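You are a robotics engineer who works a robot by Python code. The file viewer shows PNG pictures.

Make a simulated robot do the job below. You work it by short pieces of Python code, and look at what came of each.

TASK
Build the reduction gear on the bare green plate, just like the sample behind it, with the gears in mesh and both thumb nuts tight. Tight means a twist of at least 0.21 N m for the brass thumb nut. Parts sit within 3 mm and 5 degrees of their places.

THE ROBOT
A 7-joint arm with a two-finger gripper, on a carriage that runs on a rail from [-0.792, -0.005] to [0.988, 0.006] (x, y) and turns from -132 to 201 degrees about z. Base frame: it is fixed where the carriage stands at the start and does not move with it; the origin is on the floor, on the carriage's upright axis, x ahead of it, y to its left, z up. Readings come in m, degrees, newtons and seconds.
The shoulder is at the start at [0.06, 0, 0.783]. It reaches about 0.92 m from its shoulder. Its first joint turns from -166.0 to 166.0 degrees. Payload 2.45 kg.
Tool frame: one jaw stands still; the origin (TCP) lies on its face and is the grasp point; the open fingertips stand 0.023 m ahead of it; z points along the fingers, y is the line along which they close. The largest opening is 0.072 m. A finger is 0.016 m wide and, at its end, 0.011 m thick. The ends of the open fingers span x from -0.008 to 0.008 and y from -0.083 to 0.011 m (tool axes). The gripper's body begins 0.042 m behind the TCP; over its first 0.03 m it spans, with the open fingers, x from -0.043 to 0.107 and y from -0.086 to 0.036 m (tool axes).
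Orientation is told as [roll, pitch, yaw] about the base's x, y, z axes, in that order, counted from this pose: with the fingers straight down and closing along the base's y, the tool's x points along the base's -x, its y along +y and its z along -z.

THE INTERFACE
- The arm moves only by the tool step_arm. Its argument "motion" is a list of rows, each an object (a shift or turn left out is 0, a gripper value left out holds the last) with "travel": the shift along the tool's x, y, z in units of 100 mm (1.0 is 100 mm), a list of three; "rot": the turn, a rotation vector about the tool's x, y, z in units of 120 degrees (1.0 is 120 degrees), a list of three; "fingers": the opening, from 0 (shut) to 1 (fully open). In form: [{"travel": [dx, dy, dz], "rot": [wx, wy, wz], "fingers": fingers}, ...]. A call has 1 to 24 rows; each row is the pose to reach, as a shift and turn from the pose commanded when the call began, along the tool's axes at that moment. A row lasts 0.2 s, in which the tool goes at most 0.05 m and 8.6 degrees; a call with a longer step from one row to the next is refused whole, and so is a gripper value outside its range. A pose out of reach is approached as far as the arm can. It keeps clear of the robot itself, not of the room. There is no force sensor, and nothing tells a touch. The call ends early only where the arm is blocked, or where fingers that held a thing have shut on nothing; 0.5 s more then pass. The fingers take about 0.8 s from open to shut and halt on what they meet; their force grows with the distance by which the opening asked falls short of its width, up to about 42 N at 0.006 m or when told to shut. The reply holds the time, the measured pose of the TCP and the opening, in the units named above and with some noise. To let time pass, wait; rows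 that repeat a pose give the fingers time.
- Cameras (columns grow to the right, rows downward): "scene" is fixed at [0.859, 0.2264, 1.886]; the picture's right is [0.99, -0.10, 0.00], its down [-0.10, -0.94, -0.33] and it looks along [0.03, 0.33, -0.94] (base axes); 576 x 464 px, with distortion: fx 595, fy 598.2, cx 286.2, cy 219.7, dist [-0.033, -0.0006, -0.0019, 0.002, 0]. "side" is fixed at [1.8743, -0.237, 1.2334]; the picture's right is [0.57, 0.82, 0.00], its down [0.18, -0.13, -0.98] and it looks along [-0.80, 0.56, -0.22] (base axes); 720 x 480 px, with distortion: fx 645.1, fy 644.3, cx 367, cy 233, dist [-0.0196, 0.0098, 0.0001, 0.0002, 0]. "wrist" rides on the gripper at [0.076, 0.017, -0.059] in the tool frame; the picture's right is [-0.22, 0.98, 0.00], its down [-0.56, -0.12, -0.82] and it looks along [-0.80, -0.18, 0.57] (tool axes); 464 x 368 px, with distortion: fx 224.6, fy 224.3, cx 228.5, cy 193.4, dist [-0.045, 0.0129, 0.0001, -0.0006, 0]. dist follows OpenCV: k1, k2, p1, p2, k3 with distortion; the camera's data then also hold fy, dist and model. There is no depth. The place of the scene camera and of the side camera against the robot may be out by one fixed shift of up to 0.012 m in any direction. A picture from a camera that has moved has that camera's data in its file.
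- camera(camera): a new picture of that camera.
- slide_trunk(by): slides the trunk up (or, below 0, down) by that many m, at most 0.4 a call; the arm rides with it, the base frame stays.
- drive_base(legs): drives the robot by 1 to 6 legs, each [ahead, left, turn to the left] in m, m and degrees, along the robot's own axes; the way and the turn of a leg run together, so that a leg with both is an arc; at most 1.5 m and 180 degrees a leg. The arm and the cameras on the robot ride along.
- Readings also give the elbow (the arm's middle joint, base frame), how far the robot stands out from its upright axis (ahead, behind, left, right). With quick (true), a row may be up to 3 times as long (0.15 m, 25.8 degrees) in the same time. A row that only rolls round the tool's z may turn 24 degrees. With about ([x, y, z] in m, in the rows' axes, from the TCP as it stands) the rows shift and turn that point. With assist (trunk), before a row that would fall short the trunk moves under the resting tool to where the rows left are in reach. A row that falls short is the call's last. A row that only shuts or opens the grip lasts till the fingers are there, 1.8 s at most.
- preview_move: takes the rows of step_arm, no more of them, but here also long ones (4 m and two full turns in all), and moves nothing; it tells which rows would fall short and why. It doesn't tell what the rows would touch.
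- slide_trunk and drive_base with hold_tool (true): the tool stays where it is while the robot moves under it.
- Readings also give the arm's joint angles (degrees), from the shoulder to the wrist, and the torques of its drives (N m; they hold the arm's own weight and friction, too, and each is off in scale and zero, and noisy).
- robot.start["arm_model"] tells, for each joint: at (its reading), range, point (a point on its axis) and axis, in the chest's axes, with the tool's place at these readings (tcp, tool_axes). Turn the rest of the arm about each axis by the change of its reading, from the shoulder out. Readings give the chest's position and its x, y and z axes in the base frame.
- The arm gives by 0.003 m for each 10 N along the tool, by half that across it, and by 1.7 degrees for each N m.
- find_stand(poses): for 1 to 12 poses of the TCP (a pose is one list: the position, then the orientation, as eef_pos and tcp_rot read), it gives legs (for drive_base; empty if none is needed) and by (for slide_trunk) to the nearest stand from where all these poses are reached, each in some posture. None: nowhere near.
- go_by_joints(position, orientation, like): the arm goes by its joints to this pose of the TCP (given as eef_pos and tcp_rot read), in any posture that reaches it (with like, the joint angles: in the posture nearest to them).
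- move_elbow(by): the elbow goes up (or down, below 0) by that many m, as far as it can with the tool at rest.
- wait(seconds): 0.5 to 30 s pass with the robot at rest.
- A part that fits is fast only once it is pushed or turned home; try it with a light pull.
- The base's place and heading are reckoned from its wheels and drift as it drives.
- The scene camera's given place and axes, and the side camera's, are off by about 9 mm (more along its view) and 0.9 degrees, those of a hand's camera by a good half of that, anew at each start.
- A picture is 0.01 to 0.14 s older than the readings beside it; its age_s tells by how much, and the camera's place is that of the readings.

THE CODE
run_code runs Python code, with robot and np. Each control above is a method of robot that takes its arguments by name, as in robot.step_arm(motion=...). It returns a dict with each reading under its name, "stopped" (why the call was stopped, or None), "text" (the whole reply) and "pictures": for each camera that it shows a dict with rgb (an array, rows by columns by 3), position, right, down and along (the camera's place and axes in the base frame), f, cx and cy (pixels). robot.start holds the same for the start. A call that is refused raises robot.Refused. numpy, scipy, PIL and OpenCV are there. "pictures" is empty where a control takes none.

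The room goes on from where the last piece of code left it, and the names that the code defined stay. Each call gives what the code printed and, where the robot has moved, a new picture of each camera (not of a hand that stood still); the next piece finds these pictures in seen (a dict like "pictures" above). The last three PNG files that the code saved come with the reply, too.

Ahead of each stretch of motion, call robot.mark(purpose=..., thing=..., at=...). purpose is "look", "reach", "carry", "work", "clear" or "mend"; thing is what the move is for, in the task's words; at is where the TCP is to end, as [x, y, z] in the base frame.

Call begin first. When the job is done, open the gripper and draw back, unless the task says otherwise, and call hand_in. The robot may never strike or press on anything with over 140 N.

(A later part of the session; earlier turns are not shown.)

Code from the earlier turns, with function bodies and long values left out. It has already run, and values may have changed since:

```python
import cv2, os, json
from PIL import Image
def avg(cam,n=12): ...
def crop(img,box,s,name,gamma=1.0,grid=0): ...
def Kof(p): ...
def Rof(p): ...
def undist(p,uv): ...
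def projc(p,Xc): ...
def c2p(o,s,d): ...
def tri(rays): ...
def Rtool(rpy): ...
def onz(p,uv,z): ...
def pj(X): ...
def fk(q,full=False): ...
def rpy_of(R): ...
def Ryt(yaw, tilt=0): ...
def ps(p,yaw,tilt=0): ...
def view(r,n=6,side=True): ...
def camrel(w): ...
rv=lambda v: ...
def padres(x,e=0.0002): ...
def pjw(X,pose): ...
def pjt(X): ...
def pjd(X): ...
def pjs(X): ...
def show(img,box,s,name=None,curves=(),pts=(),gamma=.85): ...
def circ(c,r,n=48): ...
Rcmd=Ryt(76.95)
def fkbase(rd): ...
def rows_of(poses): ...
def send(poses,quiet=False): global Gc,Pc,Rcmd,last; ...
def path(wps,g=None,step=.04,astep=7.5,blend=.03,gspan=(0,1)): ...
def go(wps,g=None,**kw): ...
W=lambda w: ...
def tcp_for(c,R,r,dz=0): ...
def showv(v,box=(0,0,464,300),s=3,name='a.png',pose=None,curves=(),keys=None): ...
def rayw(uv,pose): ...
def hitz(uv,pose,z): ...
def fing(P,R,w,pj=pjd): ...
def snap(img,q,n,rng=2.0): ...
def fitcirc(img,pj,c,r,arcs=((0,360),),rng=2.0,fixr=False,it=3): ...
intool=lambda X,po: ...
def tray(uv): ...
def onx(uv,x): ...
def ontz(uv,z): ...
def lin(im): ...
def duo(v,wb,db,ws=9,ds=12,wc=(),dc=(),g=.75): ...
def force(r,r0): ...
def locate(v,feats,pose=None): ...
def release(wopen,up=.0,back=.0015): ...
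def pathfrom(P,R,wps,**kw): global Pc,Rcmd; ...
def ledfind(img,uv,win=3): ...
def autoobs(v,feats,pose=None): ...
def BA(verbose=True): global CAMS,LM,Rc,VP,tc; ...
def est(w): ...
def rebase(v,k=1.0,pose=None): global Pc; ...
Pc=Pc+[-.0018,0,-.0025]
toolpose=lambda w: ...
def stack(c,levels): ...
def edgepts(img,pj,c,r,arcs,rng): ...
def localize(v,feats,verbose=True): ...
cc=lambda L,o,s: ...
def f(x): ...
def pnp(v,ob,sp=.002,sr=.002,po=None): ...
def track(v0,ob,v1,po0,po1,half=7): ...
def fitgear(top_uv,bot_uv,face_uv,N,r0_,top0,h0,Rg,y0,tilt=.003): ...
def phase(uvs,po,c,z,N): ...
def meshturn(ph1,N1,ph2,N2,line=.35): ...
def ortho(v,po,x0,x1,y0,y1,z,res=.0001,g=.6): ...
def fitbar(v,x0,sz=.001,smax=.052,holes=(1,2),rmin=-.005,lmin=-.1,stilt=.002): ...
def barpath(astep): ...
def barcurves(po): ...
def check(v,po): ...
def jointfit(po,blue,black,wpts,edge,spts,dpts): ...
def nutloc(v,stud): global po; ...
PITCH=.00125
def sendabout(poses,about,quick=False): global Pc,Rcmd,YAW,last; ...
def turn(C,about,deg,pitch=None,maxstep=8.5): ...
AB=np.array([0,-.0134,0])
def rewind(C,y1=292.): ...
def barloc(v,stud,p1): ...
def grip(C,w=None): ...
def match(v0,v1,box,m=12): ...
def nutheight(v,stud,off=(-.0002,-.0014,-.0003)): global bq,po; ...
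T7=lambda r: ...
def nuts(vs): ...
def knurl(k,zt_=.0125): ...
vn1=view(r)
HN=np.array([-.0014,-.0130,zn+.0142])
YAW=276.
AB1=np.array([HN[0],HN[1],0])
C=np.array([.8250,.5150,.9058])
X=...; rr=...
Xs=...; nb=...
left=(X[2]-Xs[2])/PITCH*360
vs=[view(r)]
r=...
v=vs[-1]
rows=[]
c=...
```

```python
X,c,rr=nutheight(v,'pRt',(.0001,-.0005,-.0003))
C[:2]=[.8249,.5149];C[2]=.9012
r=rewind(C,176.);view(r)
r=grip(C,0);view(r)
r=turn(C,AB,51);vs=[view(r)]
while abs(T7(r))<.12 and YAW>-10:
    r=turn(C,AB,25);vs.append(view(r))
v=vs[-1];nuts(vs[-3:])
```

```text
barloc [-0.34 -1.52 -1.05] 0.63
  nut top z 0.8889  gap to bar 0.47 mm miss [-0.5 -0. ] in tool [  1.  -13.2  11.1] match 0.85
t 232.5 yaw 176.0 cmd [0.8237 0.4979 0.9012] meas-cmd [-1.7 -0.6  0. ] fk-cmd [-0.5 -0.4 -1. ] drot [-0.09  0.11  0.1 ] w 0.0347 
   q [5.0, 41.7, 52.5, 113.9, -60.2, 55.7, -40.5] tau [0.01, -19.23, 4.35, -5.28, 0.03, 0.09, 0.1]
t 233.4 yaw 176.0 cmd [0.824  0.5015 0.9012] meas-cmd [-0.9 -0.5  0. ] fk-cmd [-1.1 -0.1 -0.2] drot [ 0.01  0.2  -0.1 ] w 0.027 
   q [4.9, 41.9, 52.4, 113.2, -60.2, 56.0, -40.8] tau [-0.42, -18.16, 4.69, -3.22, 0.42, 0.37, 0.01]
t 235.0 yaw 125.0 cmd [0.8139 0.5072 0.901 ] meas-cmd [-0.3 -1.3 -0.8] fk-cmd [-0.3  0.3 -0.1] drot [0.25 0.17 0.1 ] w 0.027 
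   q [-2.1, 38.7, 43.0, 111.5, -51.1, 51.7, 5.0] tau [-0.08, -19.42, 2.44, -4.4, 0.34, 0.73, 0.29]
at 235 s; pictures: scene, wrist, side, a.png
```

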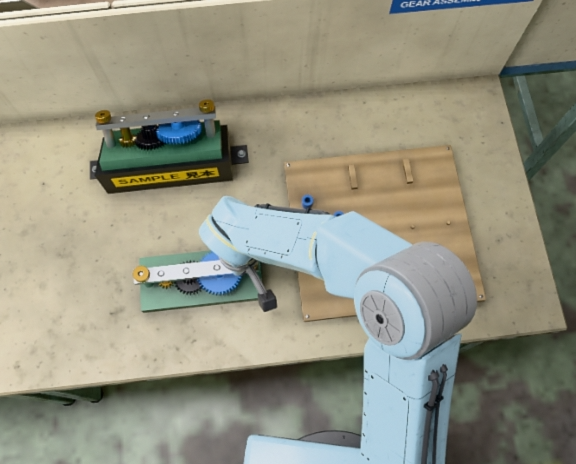

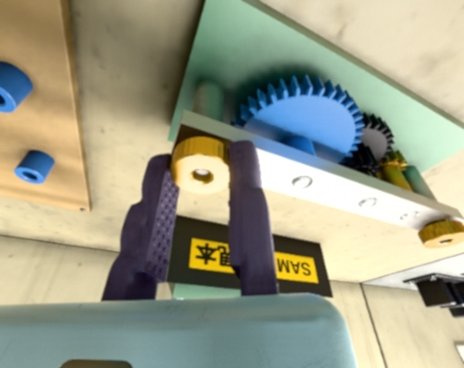

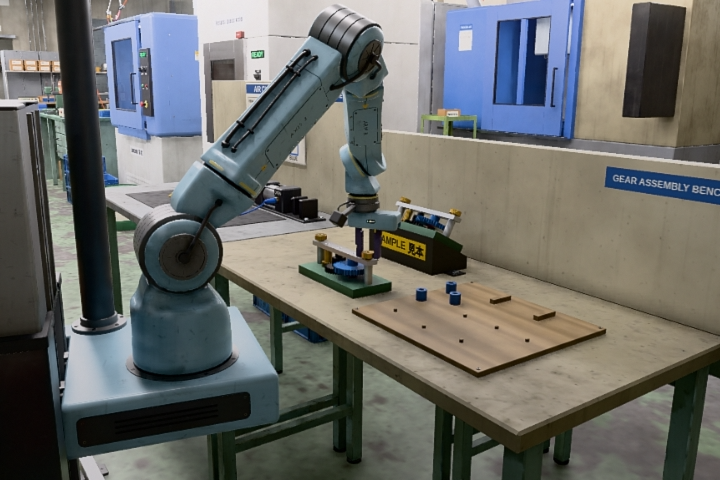

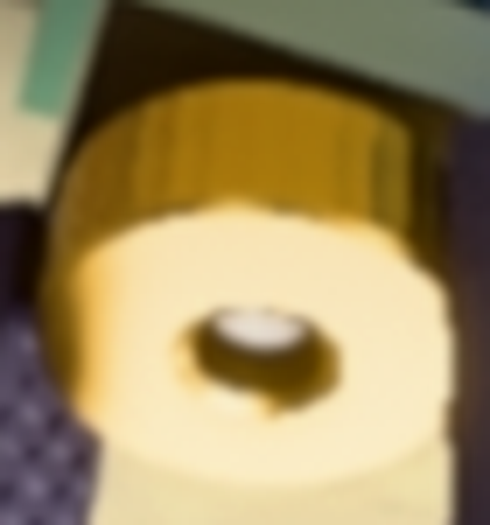

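```python
for i in range(6):
    r=turn(C,AB,5);vs.append(view(r))
    if T7(r)>.35: break
v=vs[-1];rows=[]
for k in vs:
    th,g,c=knurl(k);print(k,np.round(c*1e3,2));rows.append(np.tile(np.clip(128+g*1500,0,255),(50,1)))
Image.fromarray(cv2.resize(np.vstack(rows).astype(np.uint8),None,fx=2,fy=1)).save('b.png')
```

```text
t 235.5 yaw 120.0 cmd [0.8133 0.5082 0.901 ] meas-cmd [-0.4 -0.4 -0.5] fk-cmd [-0.4  0.3 -0.1] drot [0.26 0.15 0.2 ] w 0.027 
   q [-2.9, 38.4, 41.9, 111.3, -50.1, 51.3, 9.2] tau [0.19, -19.55, 2.32, -4.82, 0.26, 0.57, 0.38]
t 236.4 yaw 115.0 cmd [0.8128 0.5092 0.901 ] meas-cmd [-0.2 -0.8  0.3] fk-cmd [ 0.3 -0.  -0.4] drot [0.27 0.13 0.3 ] w 0.0265 
   q [-3.6, 38.1, 40.8, 111.2, -49.1, 50.8, 13.3] tau [-0.4, -20.82, 2.97, -5.65, -0.04, 0.19, 0.28]
t 236.9 yaw 110.0 cmd [0.8123 0.5103 0.901 ] meas-cmd [-0.5  0.2  0.2] fk-cmd [-0.  -0.1  0.2] drot [0.15 0.16 0.3 ] w 0.0265 
   q [-4.4, 37.8, 39.7, 110.9, -47.9, 50.6, 17.4] tau [-1.76, -21.35, 3.8, -7.1, 0.25, 0.09, 0.21]
t 237.5 yaw 105.0 cmd [0.812  0.5114 0.901 ] meas-cmd [ 0.1 -0.1  0.5] fk-cmd [ 0.6 -0.6  0.1] drot [0.26 0.18 0.8 ] w 0.026 
   q [-5.1, 37.5, 38.6, 110.8, -46.9, 50.2, 21.3] tau [-0.4, -21.12, 2.76, -6.17, 0.35, 0.31, 0.37]
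t 238.0 yaw 100.0 cmd [0.8117 0.5126 0.9009] meas-cmd [ 0.7 -0.5 -0.3] fk-cmd [ 0.3  0.  -0.4] drot [0.26 0.25 0.6 ] w 0.026 
   q [-5.9, 37.4, 37.4, 110.4, -45.6, 49.9, 25.4] tau [0.21, -21.75, 2.3, -7.36, 0.08, -0.09, 0.45]
92 [  5.95 -12.37  12.5 ]
93 [  5.44 -12.31  12.5 ]
94 [  4.   -13.02  12.5 ]
95 [  2.43 -13.71  12.5 ]
96 [  0.53 -13.99  12.5 ]
97 [  0.09 -14.02  12.5 ]
at 238 s; pictures: scene, wrist, side, b.png
```

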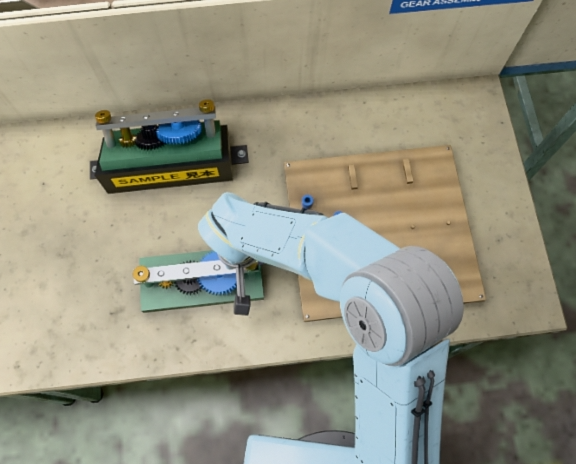

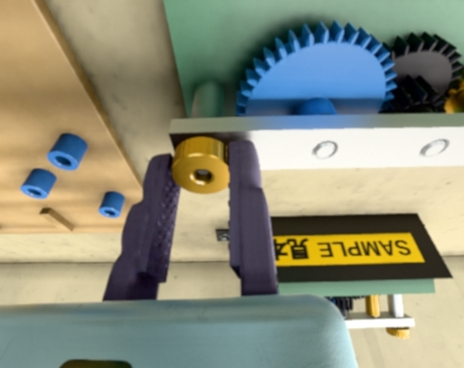

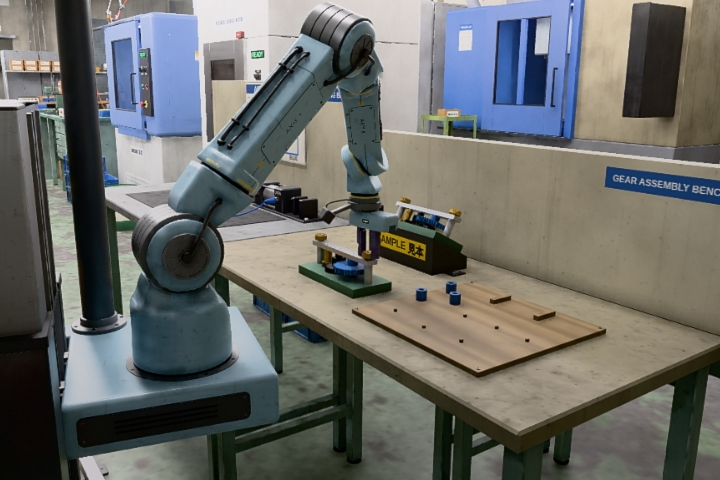

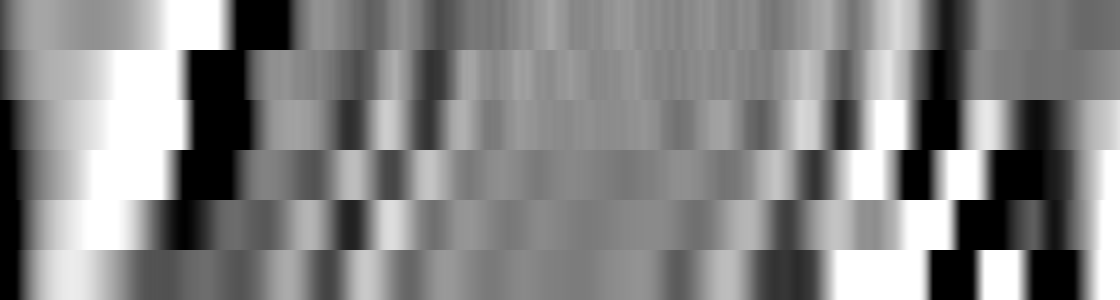

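```python
end=np.array([.93,.44,1.06])
robot.mark(purpose='clear',thing='second thumb nut',at=end.tolist())
r=send([(Pc.copy(),Rcmd,W(.042))]);vn2=view(r)
R1=Rcmd.copy();p1=Pc+R1@[0,.002,0]+[0,0,.001]
r=send([(p1,R1,None)]+pathfrom(p1,R1,[([p1[0],p1[1],.97],R1),(end,R1)],blend=.025,g=1.0,gspan=(.3,1)));v=view(r)
nb=-nb
try: nutheight(vn1,'pLt',(0,0,0));nutheight(vn2,'pRt',(0,0,0))
finally: nb=-nb
SF=avg('scene',8);DF=avg('side',8)
crop(SF['rgb'],(80,90,280,320),5,'a.png',.8);crop(DF['rgb'],(290,188,475,305),7,'b.png',.7)
```

```text
t 238.5 cmd [0.8117 0.5126 0.9009] meas-cmd [-1.1  0.8  1.9] fk-cmd [-0.  -1.6  1.9] drot [ 0.21 -0.06 -0.  ] w 0.0419 
   q [-6.3, 37.2, 37.2, 110.2, -45.7, 50.4, 25.8] tau [0.67, -20.44, 1.4, -5.24, -0.2, 0.47, 0.03]
t 241.2 cmd [0.93 0.44 1.06] meas-cmd [-1.7  0.3 -0.2] fk-cmd [-0.1 -2.3 -0.2] drot [ 0.02 -0.1   0.  ] w 0.0721 
   q [23.3, 10.1, 48.7, 117.0, -27.3, 66.5, -11.2] tau [0.13, -9.49, -0.08, -6.93, -0.09, 0.03, 0.07]
  barloc [-0.37  0.41 -0.24] 0.55
  nut top z 0.8887  gap to bar 0.26 mm miss [-0.1  0. ] in tool [  0.7 -13.2  11.6] match 0.85
  barloc [ 0.74 -0.01 -0.49] 0.80
  nut top z 0.8891  gap to bar 0.69 mm miss [ 0.9 -0.2] in tool [  1.2 -13.6  12.8] match 0.87
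at 241 s; pictures: scene, wrist, side, a.png, b.png
```

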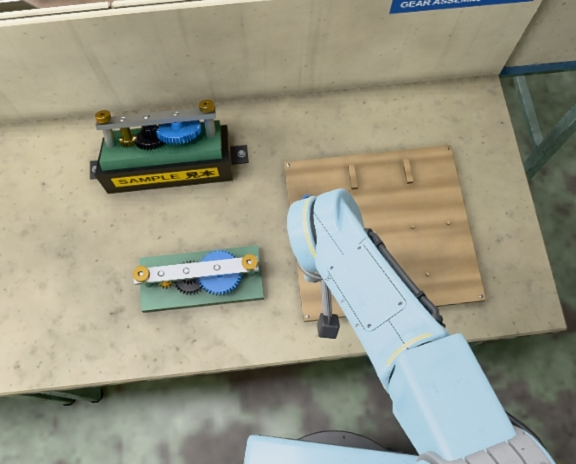

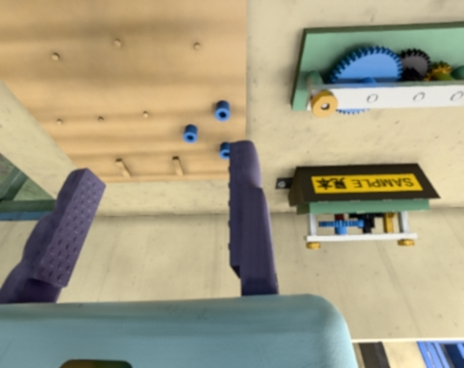

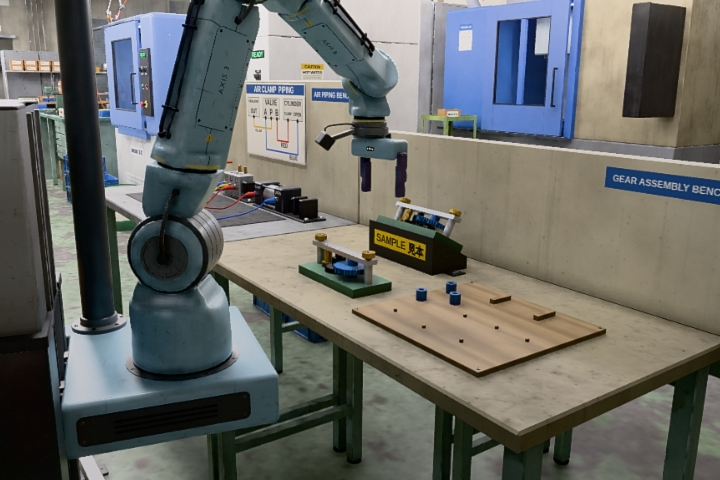

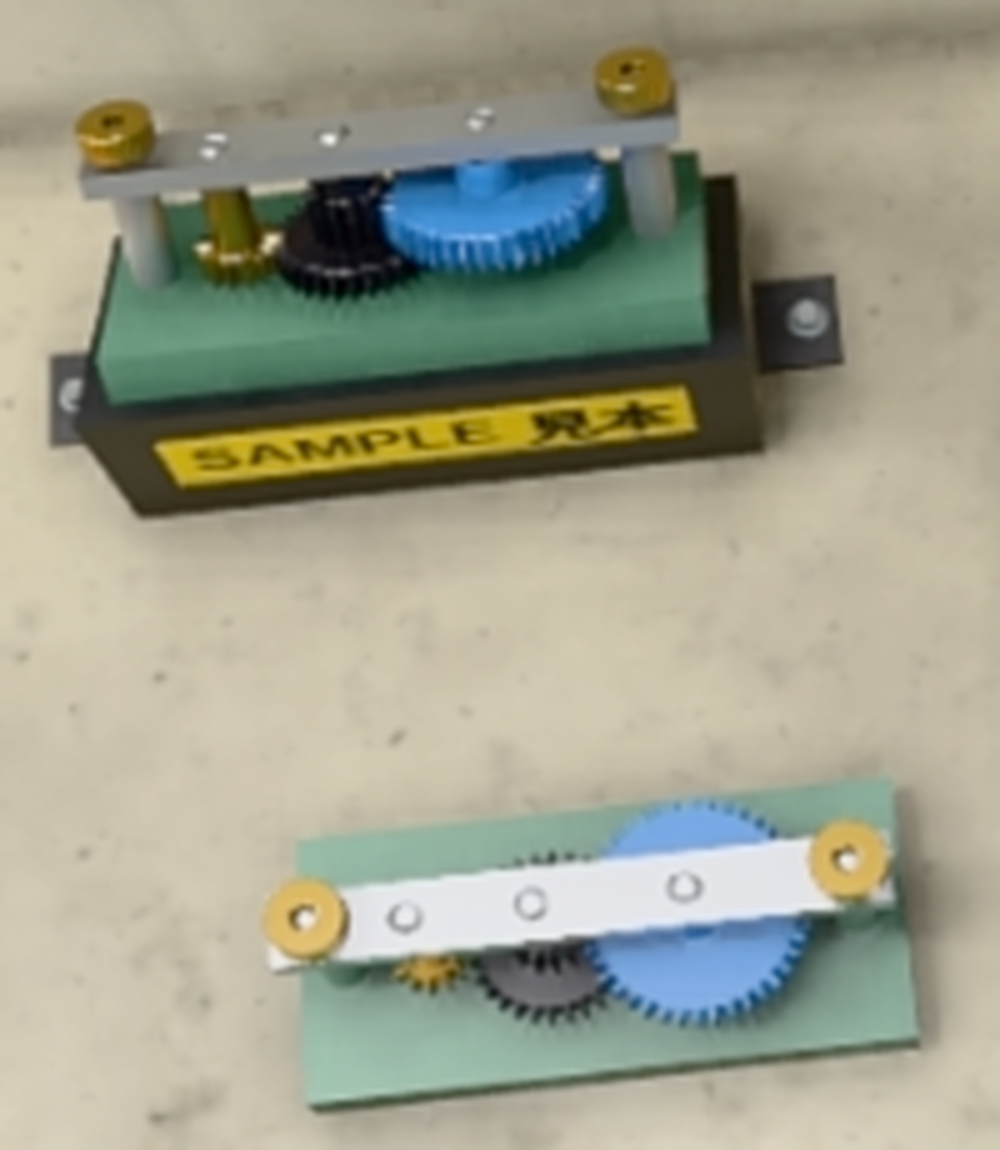

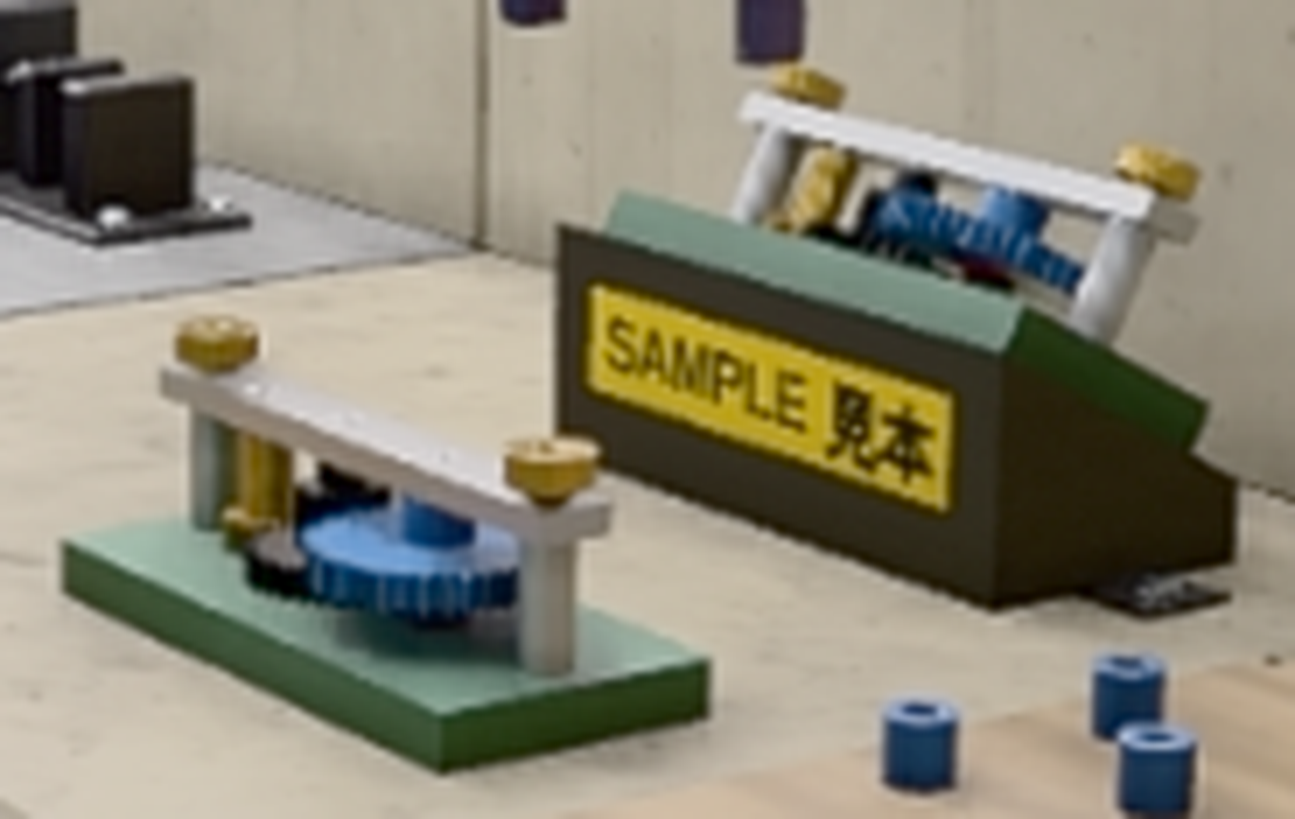

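Request:
hand_in()

```text
Handed in.
```

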